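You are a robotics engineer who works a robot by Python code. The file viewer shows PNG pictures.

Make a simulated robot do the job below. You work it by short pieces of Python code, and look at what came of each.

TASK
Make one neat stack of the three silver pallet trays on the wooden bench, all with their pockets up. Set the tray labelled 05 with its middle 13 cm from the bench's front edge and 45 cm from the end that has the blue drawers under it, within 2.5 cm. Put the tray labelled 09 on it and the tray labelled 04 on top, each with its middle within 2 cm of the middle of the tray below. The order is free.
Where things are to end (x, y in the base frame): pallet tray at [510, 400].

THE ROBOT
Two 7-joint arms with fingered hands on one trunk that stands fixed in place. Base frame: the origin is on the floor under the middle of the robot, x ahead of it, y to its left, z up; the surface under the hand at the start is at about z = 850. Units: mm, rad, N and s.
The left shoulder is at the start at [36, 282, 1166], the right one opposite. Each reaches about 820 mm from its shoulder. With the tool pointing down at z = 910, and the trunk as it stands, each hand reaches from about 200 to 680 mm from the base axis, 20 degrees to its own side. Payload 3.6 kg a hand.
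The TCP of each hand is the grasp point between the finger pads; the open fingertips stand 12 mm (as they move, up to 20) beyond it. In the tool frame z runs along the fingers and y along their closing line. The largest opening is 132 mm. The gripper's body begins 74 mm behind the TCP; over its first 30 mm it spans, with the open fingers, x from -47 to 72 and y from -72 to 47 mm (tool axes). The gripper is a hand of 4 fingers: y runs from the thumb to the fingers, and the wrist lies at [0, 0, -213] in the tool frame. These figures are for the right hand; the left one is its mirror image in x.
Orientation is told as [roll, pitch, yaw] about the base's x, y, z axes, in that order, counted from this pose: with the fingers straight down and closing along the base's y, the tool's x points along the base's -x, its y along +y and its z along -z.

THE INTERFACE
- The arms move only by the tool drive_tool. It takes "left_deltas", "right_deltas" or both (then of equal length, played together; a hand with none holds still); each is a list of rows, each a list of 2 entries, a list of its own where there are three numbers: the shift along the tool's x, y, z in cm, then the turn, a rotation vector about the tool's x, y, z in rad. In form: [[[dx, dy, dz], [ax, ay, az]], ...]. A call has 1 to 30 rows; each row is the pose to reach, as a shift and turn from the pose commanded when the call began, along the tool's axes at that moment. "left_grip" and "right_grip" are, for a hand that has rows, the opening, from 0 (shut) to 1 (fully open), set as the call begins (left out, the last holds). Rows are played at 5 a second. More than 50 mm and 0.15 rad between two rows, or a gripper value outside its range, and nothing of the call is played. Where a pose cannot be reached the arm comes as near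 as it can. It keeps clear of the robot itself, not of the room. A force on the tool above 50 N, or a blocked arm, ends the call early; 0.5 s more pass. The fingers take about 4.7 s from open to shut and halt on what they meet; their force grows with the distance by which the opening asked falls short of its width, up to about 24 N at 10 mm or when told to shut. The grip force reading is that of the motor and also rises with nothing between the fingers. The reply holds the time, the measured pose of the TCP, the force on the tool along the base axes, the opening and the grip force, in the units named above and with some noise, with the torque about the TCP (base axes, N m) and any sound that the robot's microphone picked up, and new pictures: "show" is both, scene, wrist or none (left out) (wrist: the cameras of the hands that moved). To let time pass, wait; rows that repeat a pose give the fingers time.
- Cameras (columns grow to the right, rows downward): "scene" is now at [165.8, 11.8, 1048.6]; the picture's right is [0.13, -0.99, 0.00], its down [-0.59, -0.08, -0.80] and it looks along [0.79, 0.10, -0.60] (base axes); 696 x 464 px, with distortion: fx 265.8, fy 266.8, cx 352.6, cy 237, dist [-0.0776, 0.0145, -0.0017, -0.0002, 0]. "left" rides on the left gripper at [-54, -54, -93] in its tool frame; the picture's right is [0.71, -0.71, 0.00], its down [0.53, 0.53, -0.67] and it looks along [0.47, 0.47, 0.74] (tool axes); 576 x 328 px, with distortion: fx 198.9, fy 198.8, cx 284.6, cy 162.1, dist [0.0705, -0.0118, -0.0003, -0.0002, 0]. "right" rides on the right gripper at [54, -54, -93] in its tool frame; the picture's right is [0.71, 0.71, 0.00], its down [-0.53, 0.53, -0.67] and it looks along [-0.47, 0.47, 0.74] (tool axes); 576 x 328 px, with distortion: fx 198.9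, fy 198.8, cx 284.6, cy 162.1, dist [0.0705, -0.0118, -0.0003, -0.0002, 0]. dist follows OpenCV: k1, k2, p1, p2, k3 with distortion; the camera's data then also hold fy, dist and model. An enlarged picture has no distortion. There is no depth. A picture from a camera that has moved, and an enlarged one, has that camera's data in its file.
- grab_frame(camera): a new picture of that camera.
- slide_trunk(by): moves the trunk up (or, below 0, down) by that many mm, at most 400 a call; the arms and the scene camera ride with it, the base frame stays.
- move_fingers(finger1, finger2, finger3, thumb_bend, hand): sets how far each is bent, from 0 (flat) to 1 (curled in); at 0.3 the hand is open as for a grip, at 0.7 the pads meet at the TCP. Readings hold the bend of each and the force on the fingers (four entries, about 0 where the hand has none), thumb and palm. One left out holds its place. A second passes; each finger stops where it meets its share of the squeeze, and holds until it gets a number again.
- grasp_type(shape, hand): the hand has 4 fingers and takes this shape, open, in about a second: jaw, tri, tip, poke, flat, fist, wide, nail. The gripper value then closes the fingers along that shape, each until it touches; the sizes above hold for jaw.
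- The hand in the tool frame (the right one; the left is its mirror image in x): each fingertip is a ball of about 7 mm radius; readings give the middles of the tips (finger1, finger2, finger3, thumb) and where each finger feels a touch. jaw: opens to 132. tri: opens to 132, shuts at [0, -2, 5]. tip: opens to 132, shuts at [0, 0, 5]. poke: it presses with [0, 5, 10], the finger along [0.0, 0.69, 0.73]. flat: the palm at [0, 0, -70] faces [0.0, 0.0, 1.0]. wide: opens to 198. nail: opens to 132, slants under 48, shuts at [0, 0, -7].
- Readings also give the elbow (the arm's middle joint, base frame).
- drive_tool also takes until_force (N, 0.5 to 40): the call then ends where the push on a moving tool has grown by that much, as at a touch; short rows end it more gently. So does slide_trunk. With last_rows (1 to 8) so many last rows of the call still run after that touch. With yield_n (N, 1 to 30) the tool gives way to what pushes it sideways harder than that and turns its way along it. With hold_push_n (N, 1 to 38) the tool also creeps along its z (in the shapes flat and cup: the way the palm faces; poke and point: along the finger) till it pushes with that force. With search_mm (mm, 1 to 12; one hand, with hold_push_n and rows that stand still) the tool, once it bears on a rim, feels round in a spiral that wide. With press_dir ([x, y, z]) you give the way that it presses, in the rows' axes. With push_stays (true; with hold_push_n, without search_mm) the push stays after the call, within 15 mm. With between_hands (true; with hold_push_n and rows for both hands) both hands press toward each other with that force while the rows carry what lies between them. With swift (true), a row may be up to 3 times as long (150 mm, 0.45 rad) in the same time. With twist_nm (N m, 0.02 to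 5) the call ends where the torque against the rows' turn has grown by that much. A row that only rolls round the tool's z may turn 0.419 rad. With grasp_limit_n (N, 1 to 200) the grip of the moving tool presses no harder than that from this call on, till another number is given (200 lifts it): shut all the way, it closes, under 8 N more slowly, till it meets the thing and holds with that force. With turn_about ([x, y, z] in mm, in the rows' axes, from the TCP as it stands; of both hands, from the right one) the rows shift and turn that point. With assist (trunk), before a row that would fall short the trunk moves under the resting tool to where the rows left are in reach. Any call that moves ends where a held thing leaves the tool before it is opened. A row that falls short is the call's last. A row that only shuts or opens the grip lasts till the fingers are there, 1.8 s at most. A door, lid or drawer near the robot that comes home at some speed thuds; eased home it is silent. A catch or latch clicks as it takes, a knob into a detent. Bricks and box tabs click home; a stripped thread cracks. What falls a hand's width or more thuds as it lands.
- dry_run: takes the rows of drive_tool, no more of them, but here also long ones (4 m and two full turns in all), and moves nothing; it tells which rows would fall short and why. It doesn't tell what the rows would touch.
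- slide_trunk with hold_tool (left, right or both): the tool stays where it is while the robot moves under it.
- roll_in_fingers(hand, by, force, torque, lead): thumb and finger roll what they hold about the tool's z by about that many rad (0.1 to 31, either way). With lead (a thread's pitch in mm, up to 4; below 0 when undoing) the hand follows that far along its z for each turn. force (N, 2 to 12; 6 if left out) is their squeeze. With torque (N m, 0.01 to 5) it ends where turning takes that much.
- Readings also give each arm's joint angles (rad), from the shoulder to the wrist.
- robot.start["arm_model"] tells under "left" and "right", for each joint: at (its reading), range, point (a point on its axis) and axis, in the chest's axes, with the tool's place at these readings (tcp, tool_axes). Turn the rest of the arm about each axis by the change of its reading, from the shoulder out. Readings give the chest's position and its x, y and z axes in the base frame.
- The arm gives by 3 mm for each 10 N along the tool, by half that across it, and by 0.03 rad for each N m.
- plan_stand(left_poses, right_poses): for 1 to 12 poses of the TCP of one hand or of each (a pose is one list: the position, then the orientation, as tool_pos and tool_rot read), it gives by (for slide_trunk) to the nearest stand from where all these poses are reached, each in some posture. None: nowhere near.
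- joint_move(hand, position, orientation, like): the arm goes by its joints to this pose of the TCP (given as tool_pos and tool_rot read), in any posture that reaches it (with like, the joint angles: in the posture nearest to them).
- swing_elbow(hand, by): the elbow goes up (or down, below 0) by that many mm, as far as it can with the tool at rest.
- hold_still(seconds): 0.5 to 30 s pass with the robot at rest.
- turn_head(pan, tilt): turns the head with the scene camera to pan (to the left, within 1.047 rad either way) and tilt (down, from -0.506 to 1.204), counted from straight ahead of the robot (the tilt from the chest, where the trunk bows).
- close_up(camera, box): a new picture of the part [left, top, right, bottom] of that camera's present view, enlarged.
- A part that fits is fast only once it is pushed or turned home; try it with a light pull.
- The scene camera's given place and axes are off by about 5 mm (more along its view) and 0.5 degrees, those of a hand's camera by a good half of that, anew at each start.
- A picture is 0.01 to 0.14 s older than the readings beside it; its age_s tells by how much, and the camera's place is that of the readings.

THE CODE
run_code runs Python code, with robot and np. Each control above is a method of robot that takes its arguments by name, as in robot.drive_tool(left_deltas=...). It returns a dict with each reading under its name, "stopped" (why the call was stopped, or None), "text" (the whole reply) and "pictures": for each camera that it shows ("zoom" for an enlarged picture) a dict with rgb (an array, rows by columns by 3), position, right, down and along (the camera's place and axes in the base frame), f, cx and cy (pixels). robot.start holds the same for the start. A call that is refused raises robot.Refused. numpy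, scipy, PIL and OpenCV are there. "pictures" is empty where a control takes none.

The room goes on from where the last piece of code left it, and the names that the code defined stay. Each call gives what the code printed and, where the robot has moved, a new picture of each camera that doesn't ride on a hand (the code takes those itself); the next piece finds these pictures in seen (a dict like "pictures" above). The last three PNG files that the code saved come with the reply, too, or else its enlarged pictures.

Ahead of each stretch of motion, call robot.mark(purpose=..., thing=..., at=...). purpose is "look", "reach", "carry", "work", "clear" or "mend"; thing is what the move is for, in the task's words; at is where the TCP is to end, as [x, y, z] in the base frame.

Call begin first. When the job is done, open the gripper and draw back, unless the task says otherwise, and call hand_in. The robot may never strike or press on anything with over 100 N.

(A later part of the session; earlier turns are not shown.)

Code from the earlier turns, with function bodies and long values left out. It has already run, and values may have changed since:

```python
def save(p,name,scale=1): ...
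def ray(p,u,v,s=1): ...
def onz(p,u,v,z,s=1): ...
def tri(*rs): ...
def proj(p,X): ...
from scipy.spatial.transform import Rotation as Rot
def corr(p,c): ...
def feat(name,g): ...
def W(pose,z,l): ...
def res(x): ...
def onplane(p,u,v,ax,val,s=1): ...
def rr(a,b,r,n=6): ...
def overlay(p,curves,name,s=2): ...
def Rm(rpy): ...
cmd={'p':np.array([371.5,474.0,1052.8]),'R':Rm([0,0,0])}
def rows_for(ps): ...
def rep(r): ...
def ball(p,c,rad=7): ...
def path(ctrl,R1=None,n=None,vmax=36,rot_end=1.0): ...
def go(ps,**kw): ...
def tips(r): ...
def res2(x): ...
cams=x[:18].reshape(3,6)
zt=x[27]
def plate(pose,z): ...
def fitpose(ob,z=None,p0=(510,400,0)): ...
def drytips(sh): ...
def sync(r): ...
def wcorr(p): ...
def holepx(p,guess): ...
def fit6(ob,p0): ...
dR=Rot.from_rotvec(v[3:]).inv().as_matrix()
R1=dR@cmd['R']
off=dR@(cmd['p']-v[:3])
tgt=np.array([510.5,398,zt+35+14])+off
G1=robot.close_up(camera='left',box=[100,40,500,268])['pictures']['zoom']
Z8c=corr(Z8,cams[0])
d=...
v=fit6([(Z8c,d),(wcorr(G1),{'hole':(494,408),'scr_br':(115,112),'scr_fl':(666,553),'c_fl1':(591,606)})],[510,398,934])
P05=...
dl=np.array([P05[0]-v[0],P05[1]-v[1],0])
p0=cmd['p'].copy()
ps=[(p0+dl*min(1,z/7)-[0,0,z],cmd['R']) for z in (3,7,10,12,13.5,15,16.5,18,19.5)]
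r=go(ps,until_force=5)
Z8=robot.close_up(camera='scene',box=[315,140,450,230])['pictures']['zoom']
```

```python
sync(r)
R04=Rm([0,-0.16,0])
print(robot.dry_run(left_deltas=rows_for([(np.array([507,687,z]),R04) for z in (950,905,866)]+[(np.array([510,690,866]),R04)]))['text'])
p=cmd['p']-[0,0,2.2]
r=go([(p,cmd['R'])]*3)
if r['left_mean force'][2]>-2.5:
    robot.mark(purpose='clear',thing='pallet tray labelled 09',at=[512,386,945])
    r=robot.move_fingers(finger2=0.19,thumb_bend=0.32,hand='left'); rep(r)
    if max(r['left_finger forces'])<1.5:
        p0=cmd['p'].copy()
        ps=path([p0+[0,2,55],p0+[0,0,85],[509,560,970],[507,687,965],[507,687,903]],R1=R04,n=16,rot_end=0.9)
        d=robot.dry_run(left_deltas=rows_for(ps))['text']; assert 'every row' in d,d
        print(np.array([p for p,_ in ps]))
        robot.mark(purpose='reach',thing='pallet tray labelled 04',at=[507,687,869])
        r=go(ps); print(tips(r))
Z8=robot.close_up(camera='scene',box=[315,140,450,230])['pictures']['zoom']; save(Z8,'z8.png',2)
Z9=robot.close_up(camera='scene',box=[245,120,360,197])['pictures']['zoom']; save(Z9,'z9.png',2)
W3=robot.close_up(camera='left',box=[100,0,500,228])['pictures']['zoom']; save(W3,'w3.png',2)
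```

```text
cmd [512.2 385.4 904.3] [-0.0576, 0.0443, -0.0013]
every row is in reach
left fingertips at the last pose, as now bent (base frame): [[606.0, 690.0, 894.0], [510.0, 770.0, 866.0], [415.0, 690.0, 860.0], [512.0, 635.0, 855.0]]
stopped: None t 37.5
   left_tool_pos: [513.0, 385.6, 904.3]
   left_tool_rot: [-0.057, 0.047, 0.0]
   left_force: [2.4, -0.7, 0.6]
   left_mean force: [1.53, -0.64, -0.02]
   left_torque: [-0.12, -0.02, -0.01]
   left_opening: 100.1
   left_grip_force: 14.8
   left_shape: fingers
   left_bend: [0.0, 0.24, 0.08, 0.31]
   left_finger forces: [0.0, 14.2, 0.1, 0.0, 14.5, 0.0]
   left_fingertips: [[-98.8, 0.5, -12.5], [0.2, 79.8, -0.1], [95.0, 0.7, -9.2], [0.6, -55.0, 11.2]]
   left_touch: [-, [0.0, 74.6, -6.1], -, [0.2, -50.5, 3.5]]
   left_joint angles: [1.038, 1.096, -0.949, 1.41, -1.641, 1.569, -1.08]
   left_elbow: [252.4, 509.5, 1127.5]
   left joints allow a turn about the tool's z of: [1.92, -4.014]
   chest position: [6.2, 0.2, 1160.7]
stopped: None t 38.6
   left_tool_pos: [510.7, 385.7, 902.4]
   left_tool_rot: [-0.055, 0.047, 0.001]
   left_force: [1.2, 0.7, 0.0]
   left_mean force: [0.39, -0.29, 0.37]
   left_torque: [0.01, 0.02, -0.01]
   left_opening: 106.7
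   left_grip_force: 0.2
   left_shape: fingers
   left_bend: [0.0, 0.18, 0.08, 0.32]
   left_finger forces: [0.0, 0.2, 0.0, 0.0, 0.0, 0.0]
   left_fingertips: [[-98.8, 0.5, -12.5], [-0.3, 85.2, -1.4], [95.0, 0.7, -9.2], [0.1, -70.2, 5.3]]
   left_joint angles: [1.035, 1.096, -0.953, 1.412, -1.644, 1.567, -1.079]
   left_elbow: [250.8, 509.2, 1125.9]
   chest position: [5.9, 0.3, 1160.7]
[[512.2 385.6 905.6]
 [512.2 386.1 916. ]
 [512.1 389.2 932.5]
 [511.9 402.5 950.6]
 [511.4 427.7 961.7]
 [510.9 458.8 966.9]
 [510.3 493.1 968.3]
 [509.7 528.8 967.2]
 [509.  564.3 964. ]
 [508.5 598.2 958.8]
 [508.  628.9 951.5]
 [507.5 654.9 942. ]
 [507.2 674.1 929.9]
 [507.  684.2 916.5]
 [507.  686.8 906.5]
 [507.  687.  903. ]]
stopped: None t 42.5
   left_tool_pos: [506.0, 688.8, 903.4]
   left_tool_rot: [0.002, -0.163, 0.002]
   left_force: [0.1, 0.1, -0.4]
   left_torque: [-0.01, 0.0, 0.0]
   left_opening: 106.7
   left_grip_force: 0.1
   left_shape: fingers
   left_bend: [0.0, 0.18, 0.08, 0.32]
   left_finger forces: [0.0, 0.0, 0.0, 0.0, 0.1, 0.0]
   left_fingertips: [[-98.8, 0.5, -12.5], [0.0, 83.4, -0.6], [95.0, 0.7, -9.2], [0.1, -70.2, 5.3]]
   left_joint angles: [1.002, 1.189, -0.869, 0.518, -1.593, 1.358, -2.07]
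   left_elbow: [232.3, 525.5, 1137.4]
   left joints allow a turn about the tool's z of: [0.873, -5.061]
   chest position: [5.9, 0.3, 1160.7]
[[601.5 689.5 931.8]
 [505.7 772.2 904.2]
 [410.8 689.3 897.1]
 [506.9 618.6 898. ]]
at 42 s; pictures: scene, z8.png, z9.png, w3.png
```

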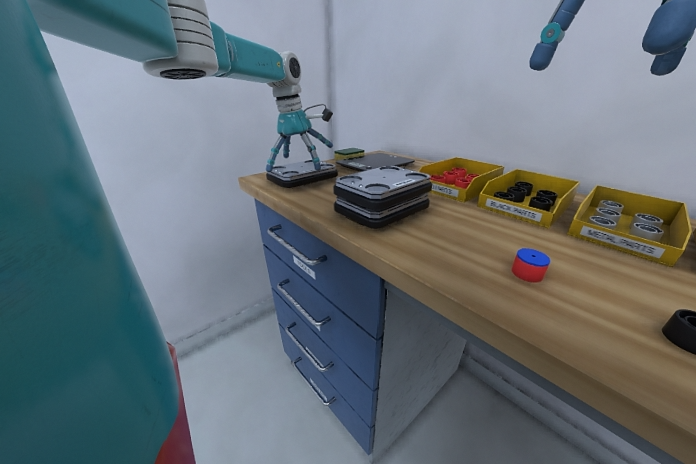

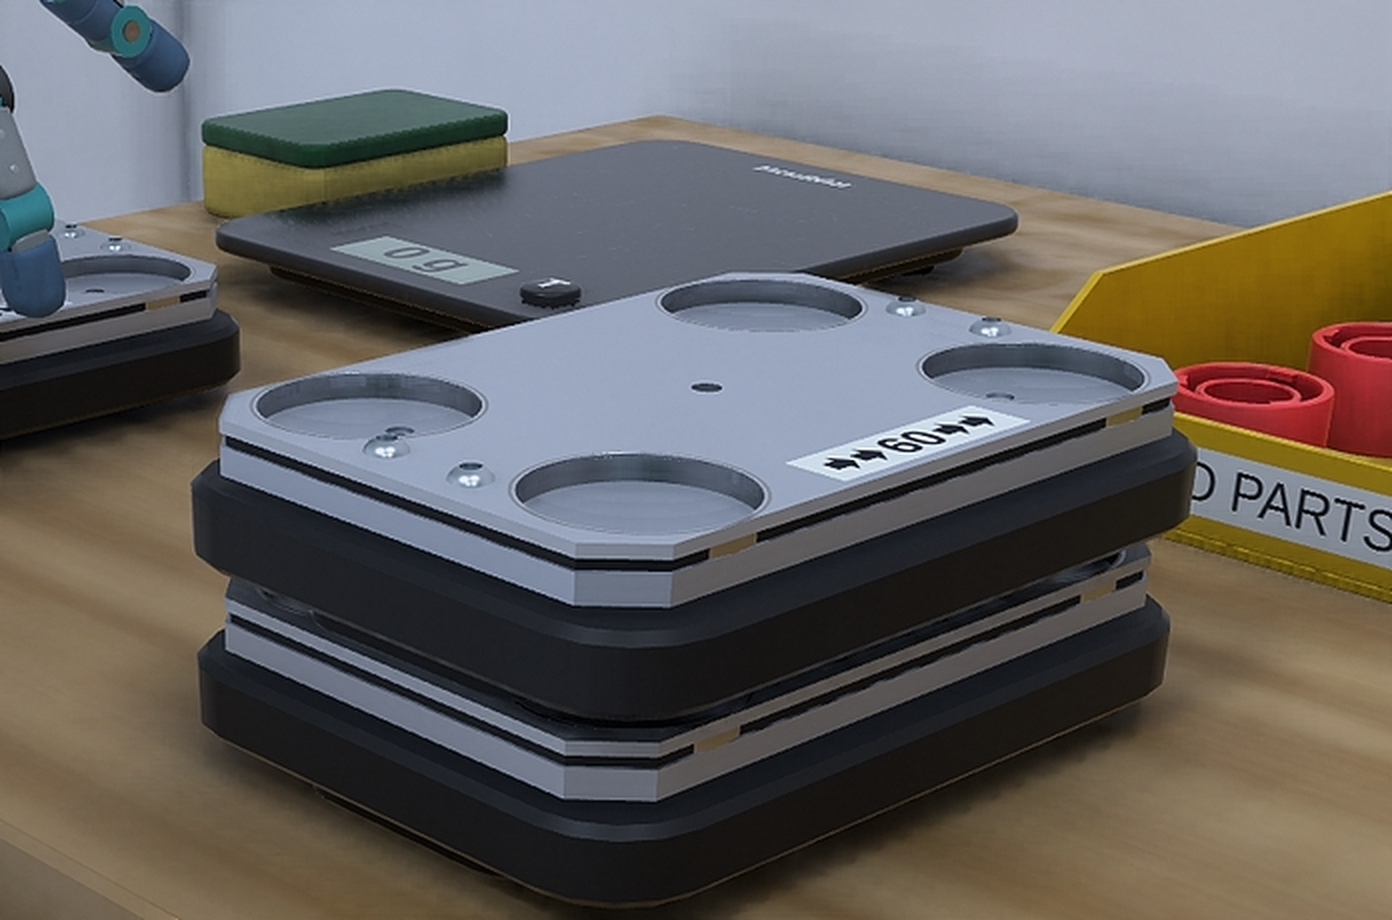

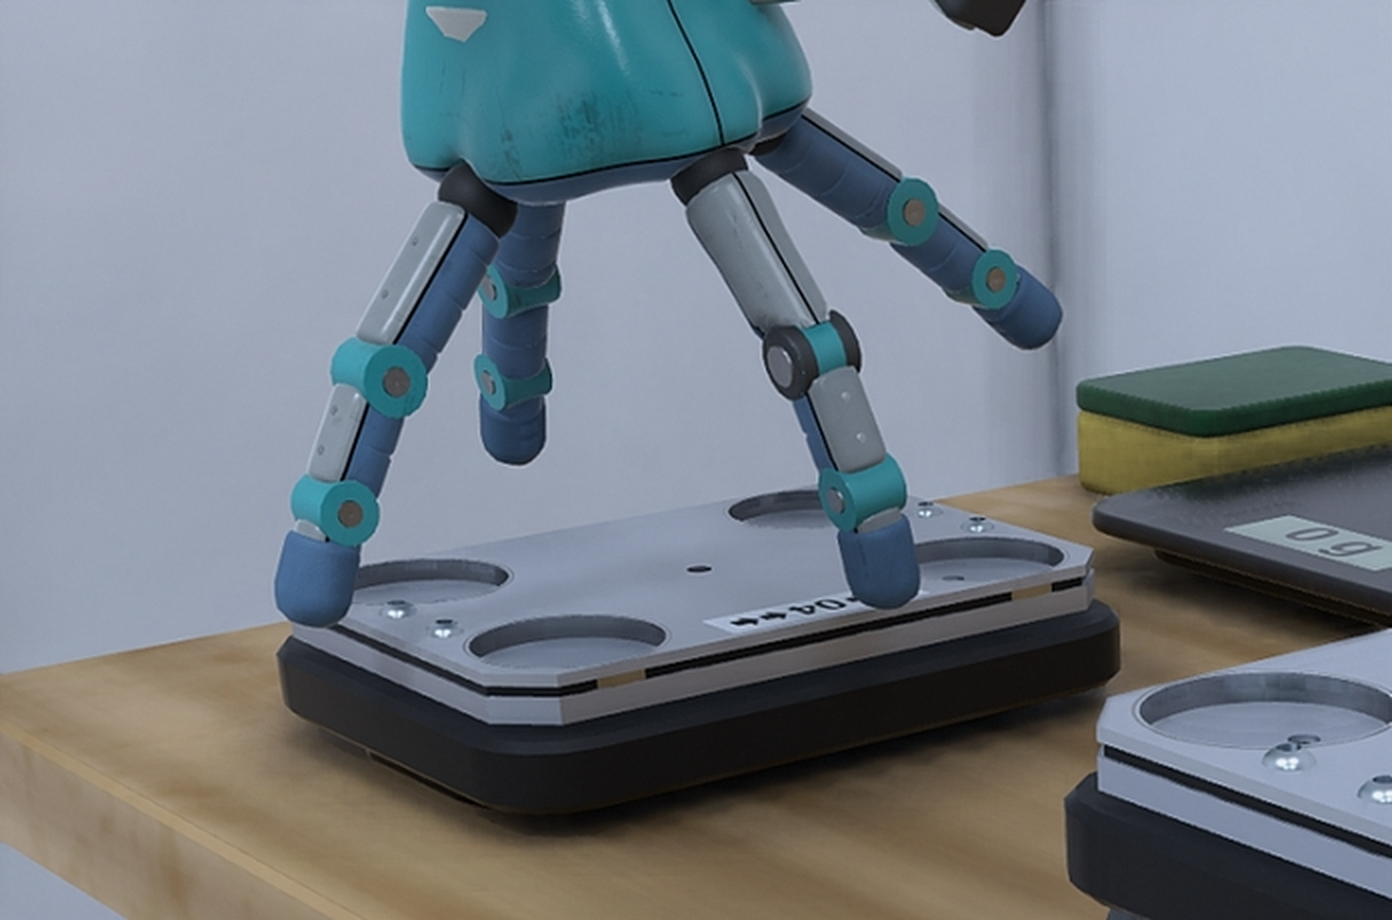

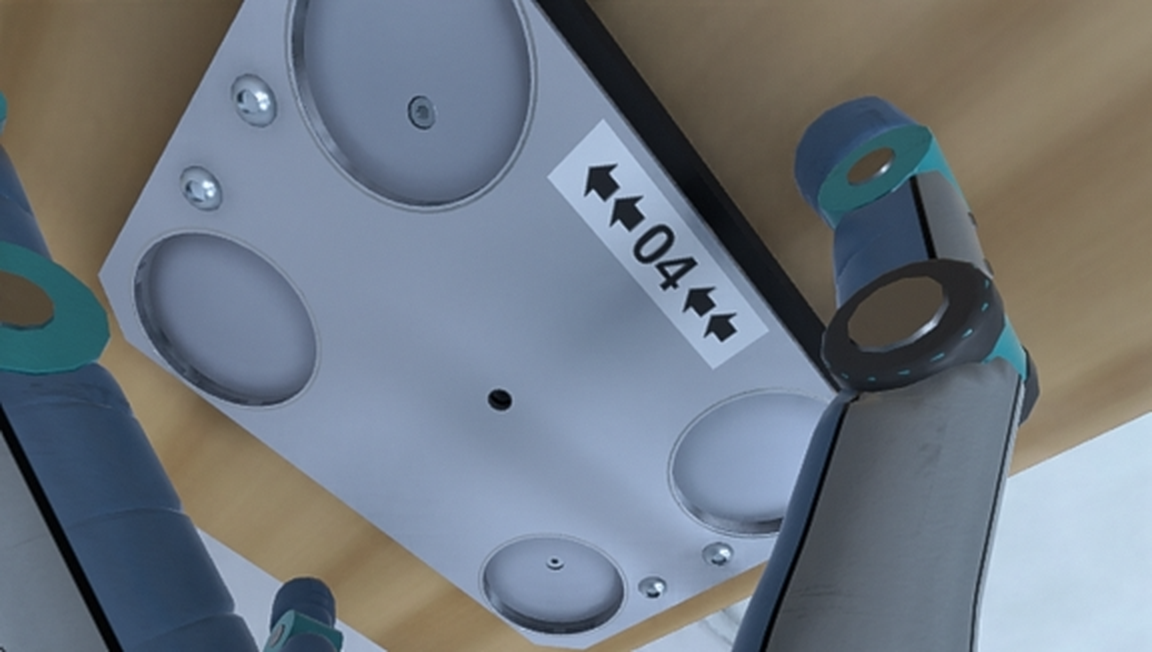

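```python
Z8c=corr(Z8,cams[0]);W3c=wcorr(W3)
d09={'hole':(706,387),'scr_fl':(388,440),'scr_fr':(471,467),'scr_bl':(907,300),'scr_br':(991,320),'c_fr1':(575,544),'c_fr2':(674,546),'c_br1':(1177,380),'c_br2':(1161,358),'c_fl1':(219,419),'c_fl2':(231,394)}
fit6([(Z8c,d09)],[510,398,920]); P09=fitpose([(Z8c,d09)],zt+35)
d={'hole':(500,400),'scr_bl':(196,188),'scr_br':(248,101),'scr_fl':(654,591),'scr_fr':(720,557),'c_fl1':(584,648),'c_bl1':(99,275),'c_bl2':(126,340)}
P04=fitpose([(W3c,d)],None,(510,694,0)); fit6([(W3c,d)],[510,694,884])
```

```text
pose6 [510.712, 397.613, 919.115, 0.002, -0.001, -0.001] rms px 0.58
pose [509.185, 396.266, 0.001] rms px 0.73
pose [509.319, 696.775, 0.002, 883.016] rms px 0.77
pose6 [509.267, 696.756, 883.022, 0.0, -0.001, 0.001] rms px 0.77
at 42 s; pictures: none, as the robot has not moved
```

```python
r=go(path([[507.3,687,867.7]],n=6),until_force=7); print(tips(r))
if r['stopped'] is None:
    r=robot.move_fingers(finger2=0.55,thumb_bend=0.51,hand='left'); rep(r); print(tips(r))
    grip04=cmd['p'].copy()
    if min(r['left_finger forces'][1],r['left_finger forces'][4])>9:
        robot.mark(purpose='carry',thing='pallet tray labelled 04',at=[508,390,938])
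        r=go(path([grip04+[0,-1.5,15]],n=4))
Z9=robot.close_up(camera='scene',box=[245,125,360,202])['pictures']['zoom']; save(Z9,'z9.png',2)
G1=robot.close_up(camera='left',box=[100,40,500,268])['pictures']['zoom']; save(G1,'g1.png',2)
```

```text
stopped: None t 44.6
   left_tool_pos: [507.9, 687.7, 867.7]
   left_tool_rot: [0.002, -0.16, 0.002]
   left_force: [-0.7, 0.2, 1.6]
   left_torque: [0.04, 0.09, -0.01]
   left_opening: 106.7
   left_grip_force: 0.1
   left_shape: fingers
   left_bend: [0.0, 0.18, 0.0, 0.32]
   left_finger forces: [0.0, 0.1, 1.2, 0.0, 0.0, 0.0]
   left_fingertips: [[-98.8, 0.5, -12.5], [0.0, 83.4, -0.6], [100.4, 0.4, -14.5], [0.1, -70.2, 5.3]]
   left_touch: [-, -, [74.3, -0.5, -29.0], -]
   left_joint angles: [0.991, 1.107, -0.876, 0.394, -1.592, 1.3, -2.136]
   left_elbow: [246.0, 517.1, 1120.8]
   left joints allow a turn about the tool's z of: [0.873, -5.061]
   chest position: [6.0, 0.2, 1160.7]
[[603.4 688.4 895.8]
 [507.6 771.1 868.5]
 [406.5 687.9 866. ]
 [508.8 617.5 862.3]]
stopped: None t 45.9
   left_tool_pos: [508.1, 685.4, 869.1]
   left_tool_rot: [-0.006, -0.159, 0.0]
   left_force: [-2.2, -0.9, 2.5]
   left_mean force: [-1.44, 0.59, 2.07]
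   left_torque: [-0.11, 0.01, -0.03]
   left_opening: 99.9
   left_grip_force: 12.4
   left_shape: fingers
   left_bend: [0.0, 0.23, 0.0, 0.34]
   left_finger forces: [0.0, 10.4, 1.4, 0.0, 12.4, 0.0]
   left_fingertips: [[-98.8, 0.5, -12.5], [-0.2, 80.4, 2.4], [100.4, 0.4, -14.5], [-0.6, -56.2, 9.3]]
   left_touch: [-, [0.1, 73.7, -3.8], [75.3, 0.4, -27.9], [-0.6, -51.7, 9.6]]
   left_joint angles: [0.99, 1.11, -0.873, 0.398, -1.585, 1.307, -2.142]
   left_elbow: [243.6, 512.9, 1122.9]
   chest position: [5.6, -0.3, 1161.2]
[[603.7 686.  897.1]
 [508.8 765.8 866.3]
 [406.7 685.9 867.5]
 [510.1 629.1 860.3]]
stopped: None t 47.1
   left_tool_pos: [507.6, 686.0, 883.7]
   left_tool_rot: [0.002, -0.159, 0.0]
   left_force: [0.7, 0.6, -2.4]
   left_torque: [0.06, 0.02, -0.03]
   left_opening: 98.7
   left_grip_force: 7.4
   left_shape: fingers
   left_bend: [0.0, 0.26, 0.0, 0.34]
   left_finger forces: [0.1, 6.8, 0.0, 0.0, 6.7, 0.1]
   left_fingertips: [[-98.8, 0.5, -12.5], [-0.9, 77.3, 2.9], [98.7, 0.3, -11.0], [0.2, -53.3, 10.3]]
   left_touch: [-, [0.3, 72.2, -1.5], -, [-0.4, -48.5, 9.9]]
   left_joint angles: [0.984, 1.154, -0.874, 0.48, -1.588, 1.325, -2.089]
   left_elbow: [237.4, 522.5, 1126.9]
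   left joints allow a turn about the tool's z of: [0.873, -5.061]
   chest position: [6.5, 0.8, 1160.4]
at 47 s; pictures: scene, z9.png, g1.png
```

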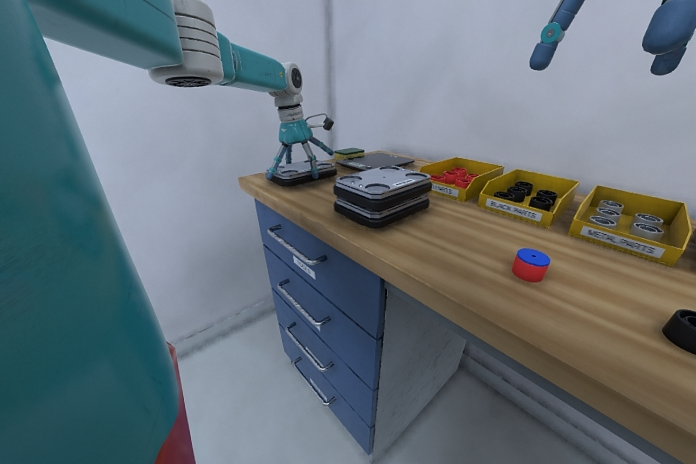

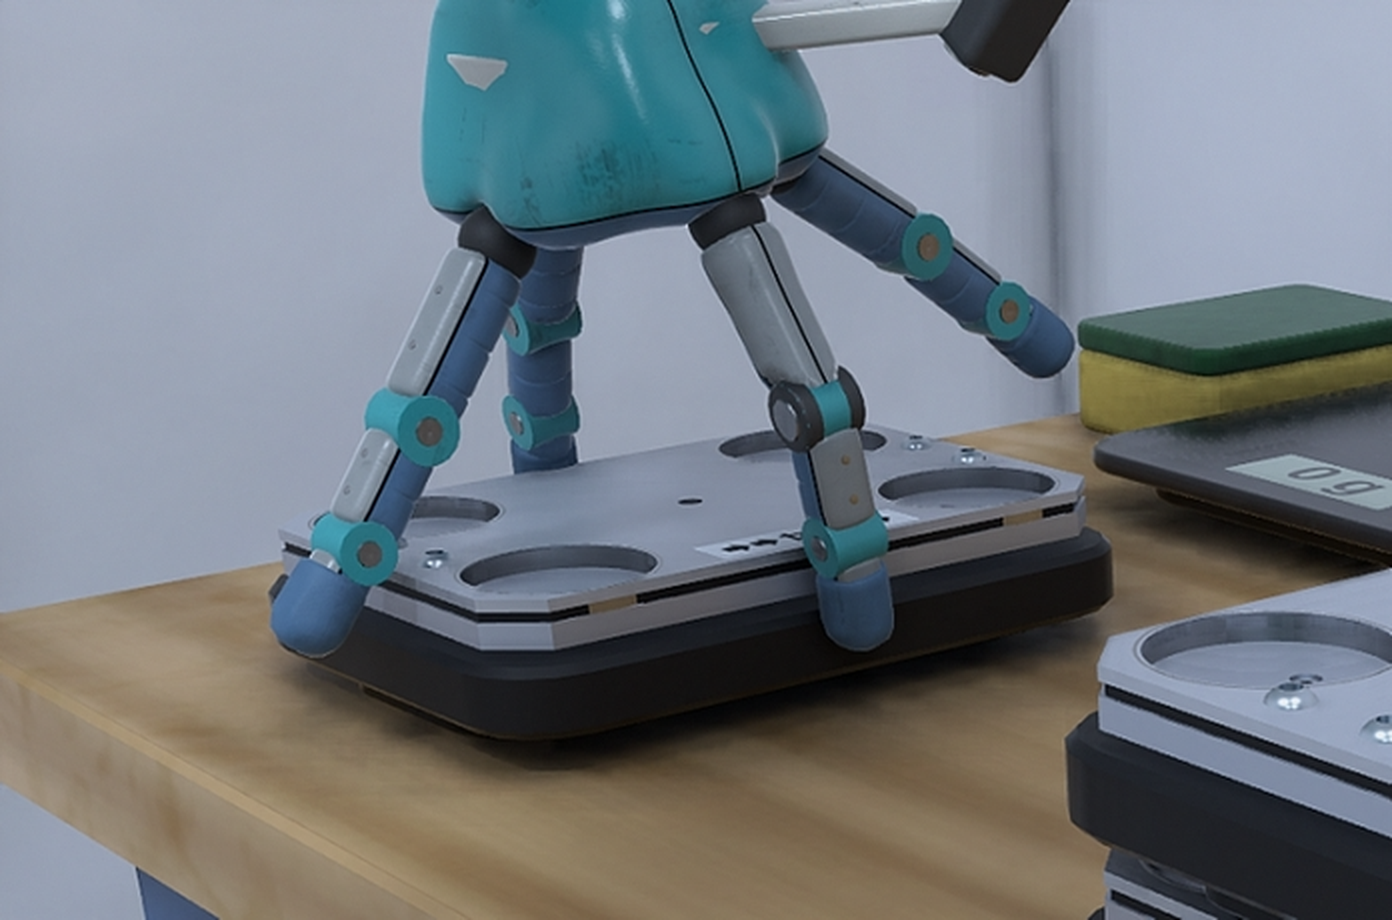

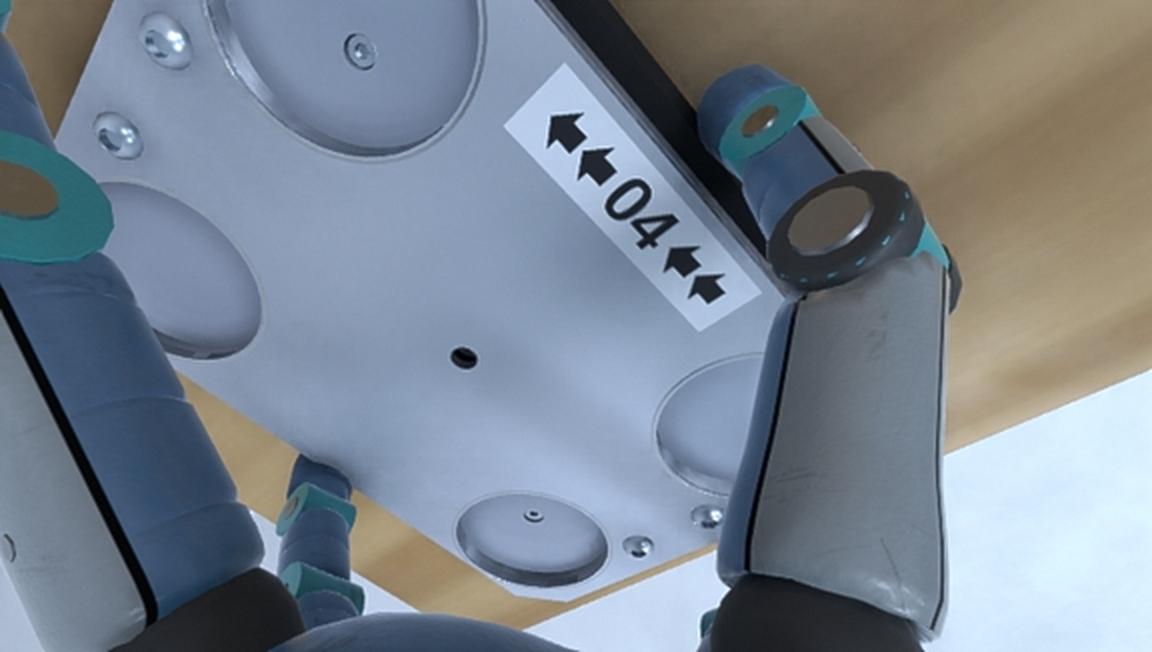

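```python
d={'hole':(464,358),'scr_bl':(111,136),'scr_br':(160,43),'scr_fl':(641,551),'scr_fr':(712,521),'c_fl1':(566,602),'c_fl2':(516,596)}
v=fit6([(wcorr(G1),d)],[510,694,884])
fit6([(corr(Z9,cams[0]),{'hole':(690,501),'scr_fr':(435,553),'scr_bl':(917,435),'scr_br':(968,449),'c_fr1':(477,599),'c_fr2':(551,598),'c_br1':(1079,492),'c_br2':(1086,478),'c_fl1':(277,529)})],[510,694,884])
print(tips(r))
for y in (660,650,640,630):
    print(y,robot.dry_run(left_deltas=rows_for([(np.array([509,y,880]),Rm([0,0,0])),(np.array([509,y,865]),Rm([0,0,0]))]))['text'][:140])
```

```text
pose6 [510.029, 702.107, 884.288, -0.008, -0.009, -0.0] rms px 0.6
pose6 [509.413, 697.166, 885.989, -0.023, 0.004, 0.008] rms px 0.65
[[603.2 686.5 911.7]
 [508.9 763.3 881.1]
 [408.4 686.3 878.9]
 [509.1 632.7 873.4]]
660 left hand would fall short: row 1, 2 (row 1: the arm is stretched; short by 5.0 mm and 0.035 rad; the last pose is in reach with the trunk m
650 every row is in reach
left fingertips at the last pose, as now bent (base frame): [[608.0, 650.0, 877.0], [509.0, 727.0, 862.0], [410.0, 650
640 every row is in reach
left fingertips at the last pose, as now bent (base frame): [[608.0, 640.0, 877.0], [509.0, 717.0, 862.0], [410.0, 640
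630 every row is in reach
left fingertips at the last pose, as now bent (base frame): [[608.0, 630.0, 877.0], [509.0, 707.0, 862.0], [410.0, 630
at 47 s; pictures: scene
```

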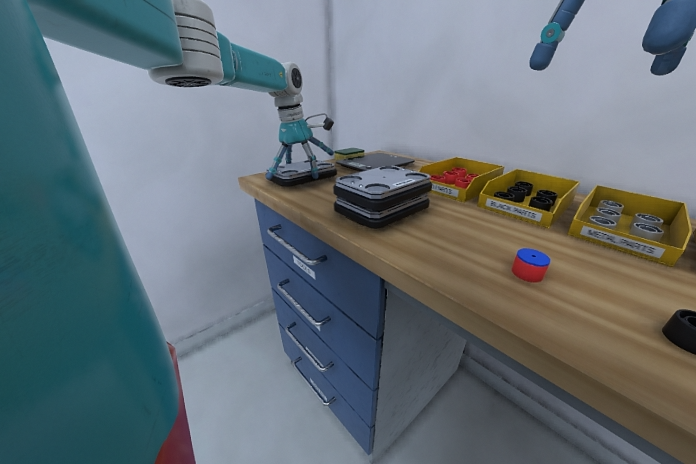

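```python
robot.mark(purpose='mend',thing='pallet tray labelled 04',at=[509,636,869])
p0=cmd['p'].copy()
r=go(path([p0+[0,-2,-3],p0+[0.5,-30,-2],p0+[1,-65,-2]],R1=Rm([0,0,0]),n=10)); print(tips(r))
Z9=robot.close_up(camera='scene',box=[255,125,370,202])['pictures']['zoom']; save(Z9,'z9.png',2)
G1=robot.close_up(camera='left',box=[100,40,500,268])['pictures']['zoom']; save(G1,'g1.png',2)
```

```text
stopped: None t 49.3
   left_tool_pos: [508.2, 622.4, 882.5]
   left_tool_rot: [0.001, -0.003, 0.005]
   left_force: [-1.2, 2.2, 3.5]
   left_torque: [-0.01, -0.03, -0.04]
   left_opening: 98.3
   left_grip_force: 7.4
   left_shape: fingers
   left_bend: [0.0, 0.25, 0.0, 0.35]
   left_finger forces: [0.0, 8.2, 0.0, 0.0, 5.9, 0.0]
   left_fingertips: [[-98.8, 0.5, -12.5], [0.1, 77.7, 3.7], [98.7, 0.3, -11.0], [0.5, -51.7, 9.7]]
   left_touch: [-, [0.5, 72.2, -2.2], -, [-0.4, -46.9, 10.4]]
   left_joint angles: [0.998, 1.161, -0.942, 0.731, -1.639, 1.457, -1.819]
   left_elbow: [237.9, 520.8, 1130.0]
   left joints allow a turn about the tool's z of: [1.047, -4.712]
   chest position: [6.0, 0.5, 1160.4]
[[607.  623.4 895.3]
 [507.7 700.1 878.9]
 [409.5 622.2 893.2]
 [508.  570.7 872.7]]
at 49 s; pictures: scene, z9.png, g1.png
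```

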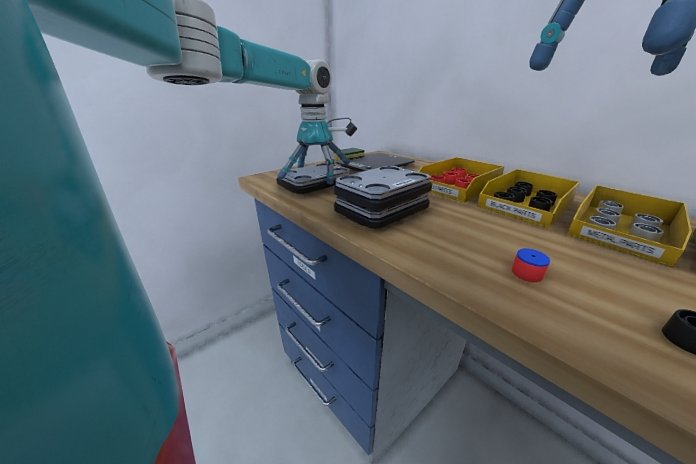

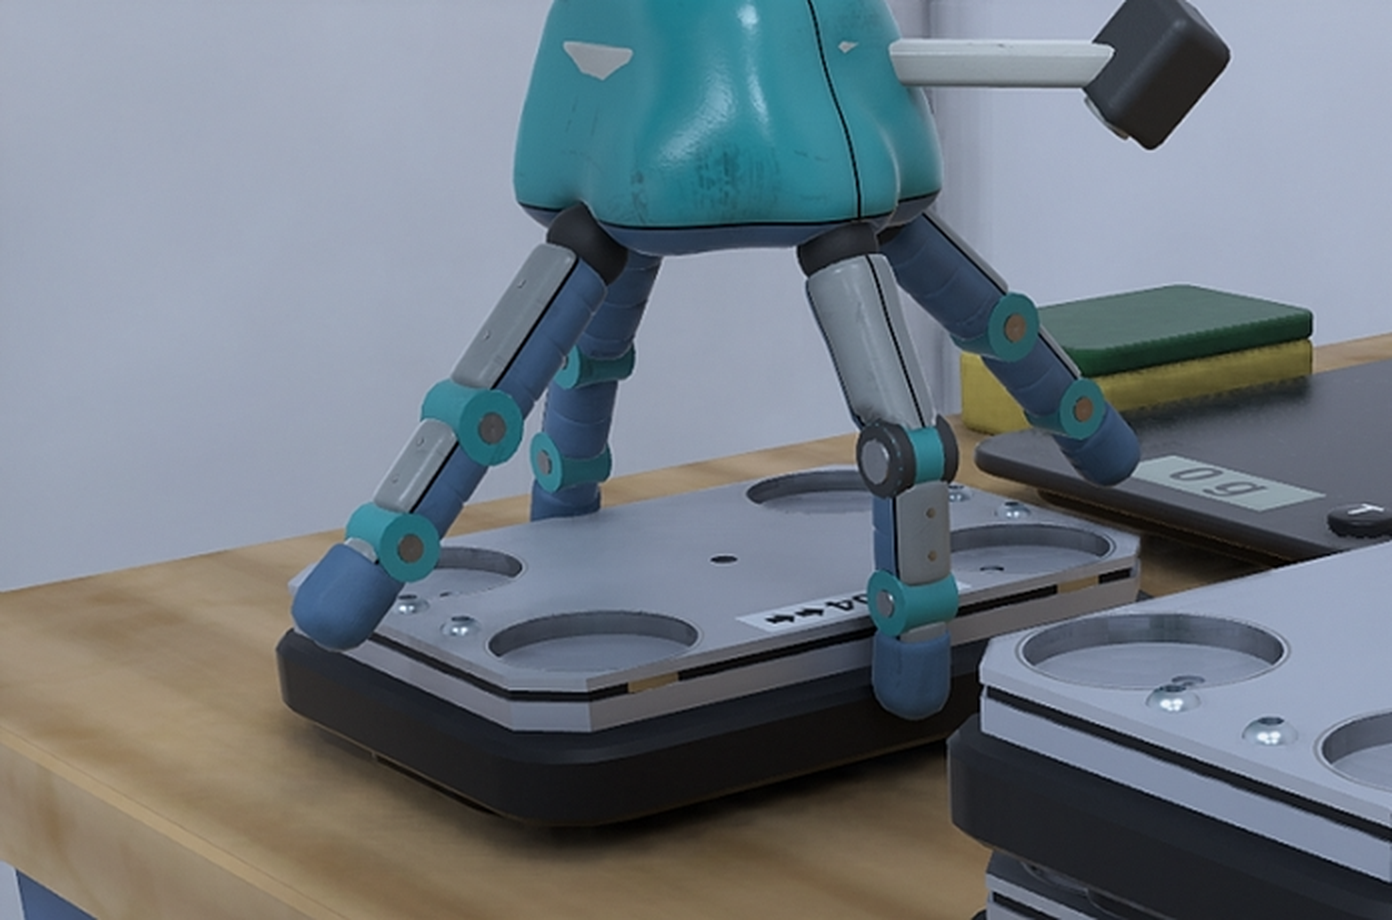

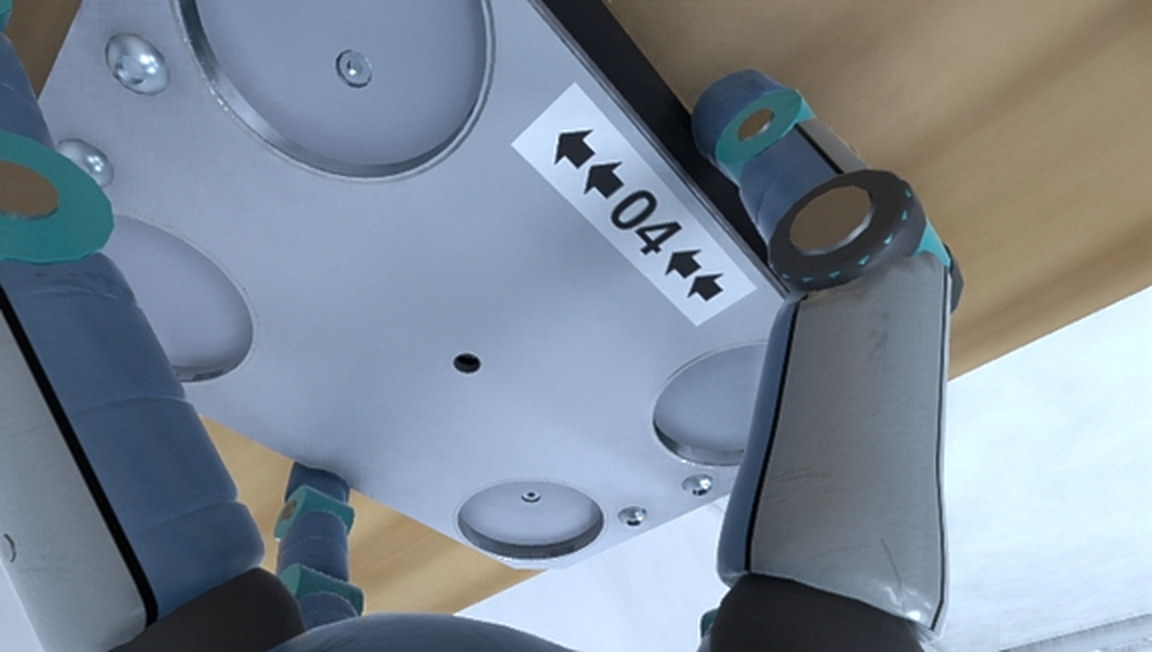

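```python
d={'hole':(467,363),'scr_br':(130,67),'scr_fl':(635,519),'scr_fr':(700,489),'c_fl1':(563,568),'c_fl2':(514,569)}
v=fit6([(wcorr(G1),d)],[510,640,884])
r=robot.move_fingers(finger2=0.32,thumb_bend=0.26,hand='left'); rep(r)
G1=robot.close_up(camera='left',box=[100,40,500,268])['pictures']['zoom']; save(G1,'g1.png',2)
h=holepx(G1,(235,181)); c04=onz(wcorr(G1),*h,v[2]); print(h,c04,cmd['p'])
```

```text
pose6 [509.097, 637.299, 883.628, 0.019, -0.018, -0.018] rms px 0.34
stopped: None t 50.2
   left_tool_pos: [508.1, 620.3, 881.6]
   left_tool_rot: [-0.001, -0.003, 0.003]
   left_force: [-0.6, 2.3, 0.8]
   left_mean force: [-0.87, 1.95, 1.71]
   left_torque: [-0.05, -0.01, 0.02]
   left_opening: 99.3
   left_grip_force: 2.9
   left_shape: fingers
   left_bend: [0.0, 0.25, 0.0, 0.32]
   left_finger forces: [0.0, 3.7, 0.1, 0.1, 1.8, 0.0]
   left_fingertips: [[-98.8, 0.5, -12.5], [-0.1, 77.8, 2.0], [98.7, 0.3, -11.0], [0.4, -52.6, 11.1]]
   left_touch: [-, [-0.9, 72.1, -4.4], -, [0.4, -48.2, 10.0]]
   left_joint angles: [0.997, 1.161, -0.944, 0.737, -1.637, 1.456, -1.815]
   left_elbow: [235.8, 523.7, 1131.1]
   chest position: [6.2, 0.7, 1160.4]
[233.9 182.9] [509.6 636.7 883.6] [508.3 620.5 880.7]
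at 50 s; pictures: scene, g1.png
```

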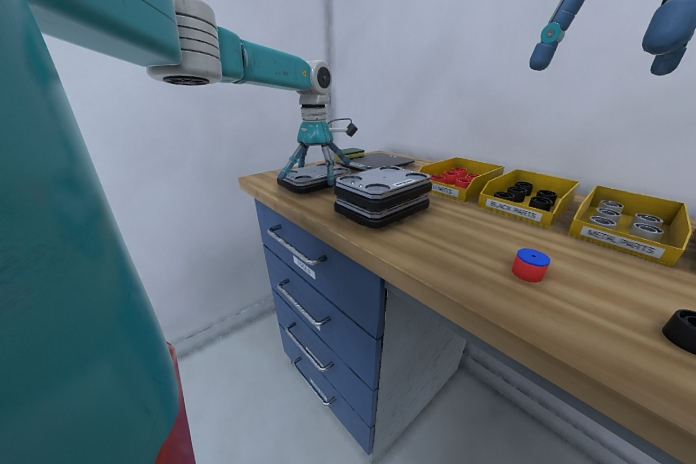

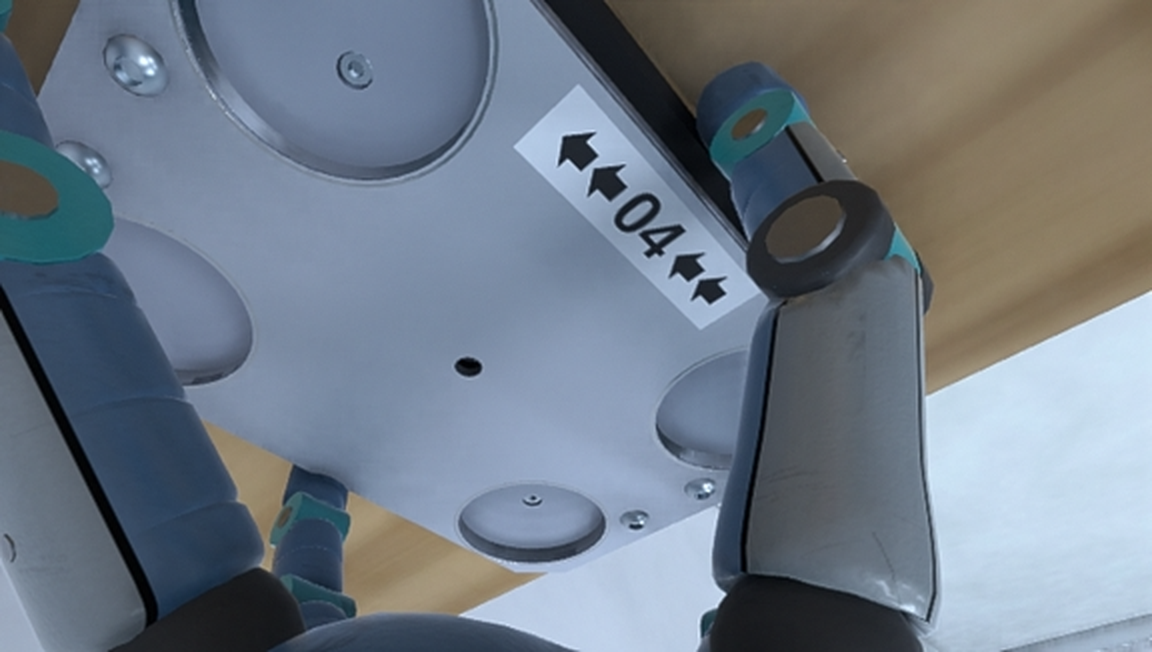

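```python
print(drytips([0,0,0]))
r=robot.hold_still(seconds=0.5); rep(r)
```

```text
[[607. 621. 893.]
 [508. 699. 879.]
 [409. 621. 893.]
 [508. 568. 870.]]
stopped: None t 50.7
   left_tool_pos: [508.1, 620.4, 881.7]
   left_tool_rot: [-0.001, -0.003, 0.003]
   left_force: [-0.1, 2.1, 1.4]
   left_mean force: [-0.51, 1.85, 0.99]
   left_torque: [-0.05, -0.02, 0.03]
   left_opening: 99.3
   left_grip_force: 2.6
   left_shape: fingers
   left_bend: [0.0, 0.25, 0.0, 0.32]
   left_finger forces: [0.0, 3.6, 0.0, 0.1, 1.8, 0.0]
   left_fingertips: [[-98.8, 0.5, -12.5], [-0.1, 77.8, 2.0], [98.7, 0.3, -11.0], [0.4, -52.6, 11.1]]
   left_touch: [-, [0.7, 72.4, -4.2], -, [0.2, -48.3, 9.8]]
   left_joint angles: [0.997, 1.159, -0.942, 0.735, -1.637, 1.456, -1.817]
   left_elbow: [235.8, 523.7, 1131.1]
   chest position: [6.2, 0.7, 1160.4]
at 51 s; pictures: scene
```

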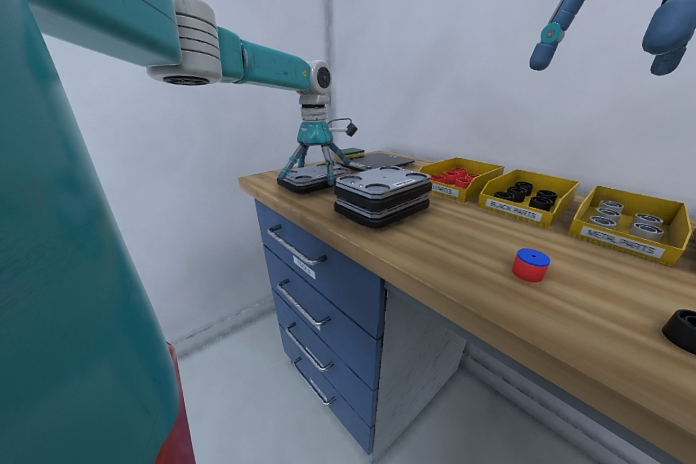

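```python
r=robot.move_fingers(thumb_bend=0.27,hand='left'); rep(r)
G1=robot.close_up(camera='left',box=[100,40,500,268])['pictures']['zoom']; save(G1,'g1.png',2)
h=holepx(G1,(235,181)); c04=onz(wcorr(G1),*h,883.4); print(h,c04,cmd['p'])
```

```text
stopped: None t 51.7
   left_tool_pos: [508.3, 620.2, 881.2]
   left_tool_rot: [-0.001, -0.003, 0.003]
   left_force: [-0.5, 1.6, -1.4]
   left_mean force: [0.03, 0.99, 0.32]
   left_torque: [-0.02, 0.01, 0.01]
   left_opening: 102.3
   left_grip_force: 0.5
   left_shape: fingers
   left_bend: [0.0, 0.24, 0.0, 0.3]
   left_finger forces: [0.0, 0.9, 0.0, 0.1, 0.0, 0.1]
   left_fingertips: [[-98.8, 0.5, -12.5], [-1.0, 79.2, 1.7], [98.7, 0.3, -11.0], [-0.2, -60.2, 10.7]]
   left_touch: [-, [0.5, 71.5, -3.2], -, -]
   left_joint angles: [0.997, 1.159, -0.944, 0.735, -1.637, 1.456, -1.817]
   left_elbow: [235.8, 523.7, 1131.1]
   chest position: [6.3, 0.7, 1160.4]
[233.9 184. ] [509.5 636.8 883.4] [508.3 620.5 880.7]
at 52 s; pictures: scene, g1.png
```

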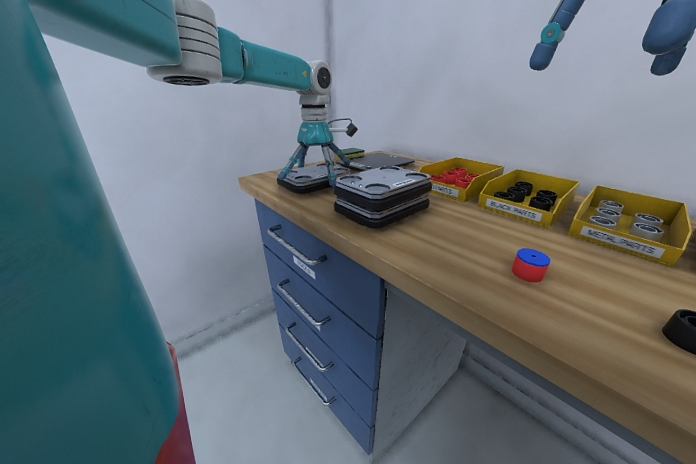

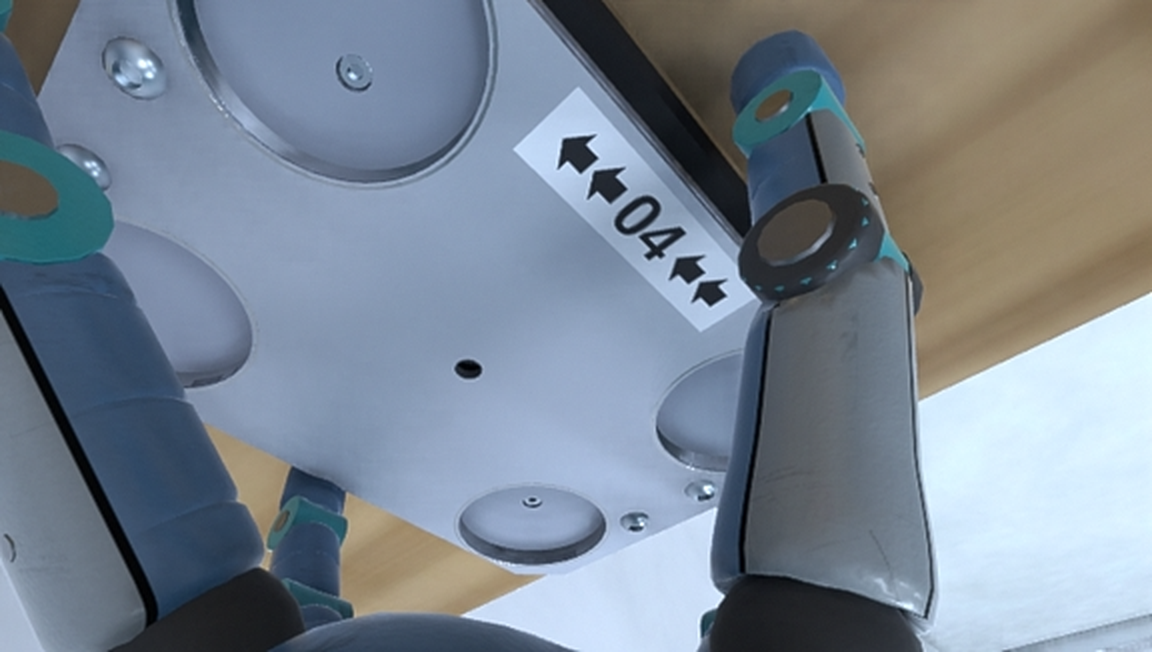

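```python
r=robot.grasp_type(shape='tip',hand='left'); rep(r)
G1=robot.close_up(camera='left',box=[100,40,500,268])['pictures']['zoom']; save(G1,'g1.png',2)
h=holepx(G1,(235,181)); c04=onz(wcorr(G1),*h,883.4); print(h,c04,cmd['p'])
```

```text
stopped: None t 52.6
   left_tool_pos: [507.6, 621.2, 881.9]
   left_tool_rot: [0.006, -0.005, 0.003]
   left_force: [0.3, 3.0, 3.2]
   left_torque: [0.23, -0.01, -0.01]
   left_opening: 131.2
   left_grip_force: 0.1
   left_shape: tip
   left_bend: [0.05, 0.29, 0.04, 0.3]
   left_finger forces: [0.0, 4.3, 0.0, 0.0, 0.1, 0.1]
   left_fingertips: [[-96.8, 0.3, -9.9], [-0.3, 73.9, 4.6], [96.6, 0.1, -10.4], [-0.3, -72.1, 5.2]]
   left_touch: [-, [-0.3, 68.2, 1.3], -, -]
   left_joint angles: [0.998, 1.162, -0.944, 0.738, -1.642, 1.456, -1.813]
   left_elbow: [235.0, 520.1, 1132.2]
   chest position: [6.1, 0.6, 1160.4]
[242.5 174.5] [510.1 632.3 883.4] [508.3 620.5 880.7]
at 53 s; pictures: scene, g1.png
```

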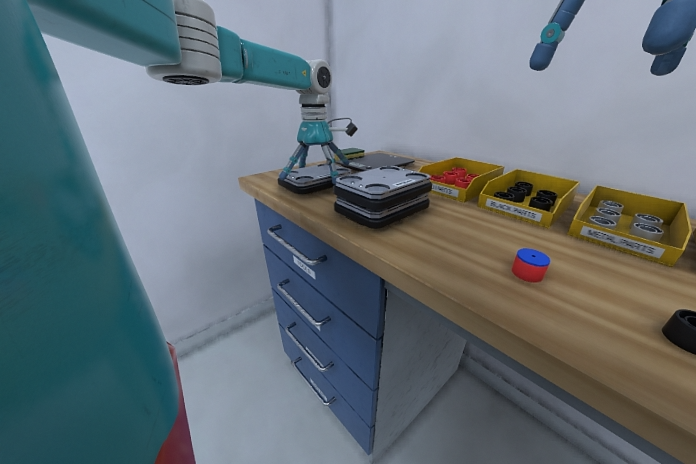

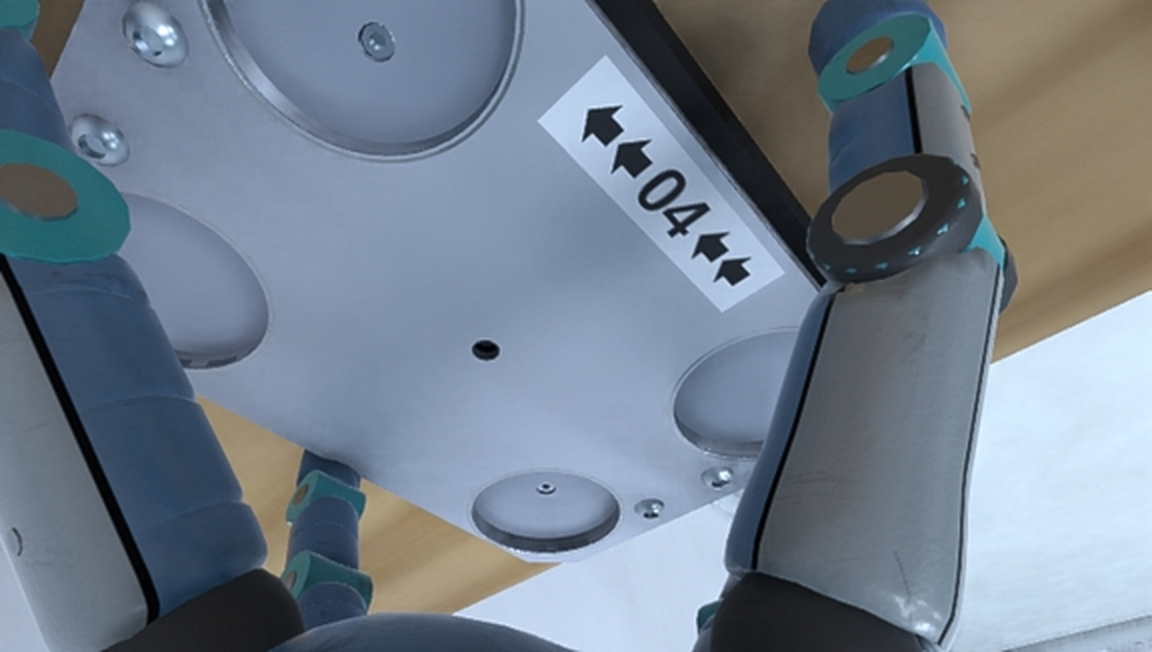

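```python
d={'hole':(486,350),'scr_br':(148,38),'scr_bl':(93,141),'scr_fl':(652,512),'scr_fr':(719,482),'c_fl1':(579,561),'c_fl2':(529,561)}
v=fit6([(wcorr(G1),d)],[510,632,884])
tx,ty=v[0]+0.5,v[1]+0.8
robot.mark(purpose='reach',thing='pallet tray labelled 04',at=[round(tx),round(ty),868])
ps=path([[tx,ty-1,884],[tx,ty+0.5,884],[tx,ty,882],[tx,ty,868]],R1=Rm([0,0,v[5]]),n=7,rot_end=0.5)
r=go(ps,until_force=7); print(tips(r))
if r['stopped'] is None:
    r=robot.move_fingers(finger1=0,finger3=0,finger2=0.6,thumb_bend=0.57,hand='left'); rep(r); print(tips(r))
    grip04=cmd['p'].copy()
    if min(r['left_finger forces'][1],r['left_finger forces'][4])>11:
        robot.mark(purpose='carry',thing='pallet tray labelled 04',at=[511,388,939])
        r=go(path([grip04+[0,-1.5,14]],n=4))
Z9=robot.close_up(camera='scene',box=[255,125,370,202])['pictures']['zoom']; save(Z9,'z9.png',2)
G1=robot.close_up(camera='left',box=[100,40,500,268])['pictures']['zoom']; save(G1,'g1.png',2)
```

```text
pose6 [510.208, 632.217, 882.752, -0.004, -0.004, -0.013] rms px 0.76
stopped: stopped in row 1 (left hand): the held thing left the tool; the commanded pose is now the measured one t 53.6
   left_tool_pos: [507.9, 623.7, 883.8]
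   left_tool_rot: [0.009, -0.007, 0.004]
   left_force: [0.4, 2.2, 0.5]
   left_torque: [0.1, 0.0, -0.01]
   left_opening: 130.4
   left_grip_force: 0.0
   left_shape: tip
   left_bend: [0.05, 0.32, 0.04, 0.31]
   left_finger forces: [0.0, 2.9, 0.0, 0.0, 0.0, 0.1]
   left_fingertips: [[-96.8, 0.3, -9.9], [-0.6, 68.5, 5.7], [96.6, 0.1, -10.4], [-0.3, -72.1, 5.2]]
   left_touch: [-, [-0.3, 65.3, 3.0], -, -]
   left_joint angles: [1.002, 1.162, -0.948, 0.735, -1.646, 1.454, -1.813]
   left_elbow: [237.6, 523.2, 1128.0]
   left joints allow a turn about the tool's z of: [1.047, -4.712]
   chest position: [6.2, 0.7, 1160.3]
   stopped in row 1 (left hand): the held thing left the tool; the commanded pose is now the measured one
[[604.6 624.3 894.4]
 [508.3 692.3 878.7]
 [411.2 623.3 893.5]
 [508.5 551.7 878. ]]
at 54 s; pictures: scene, z9.png, g1.png
```

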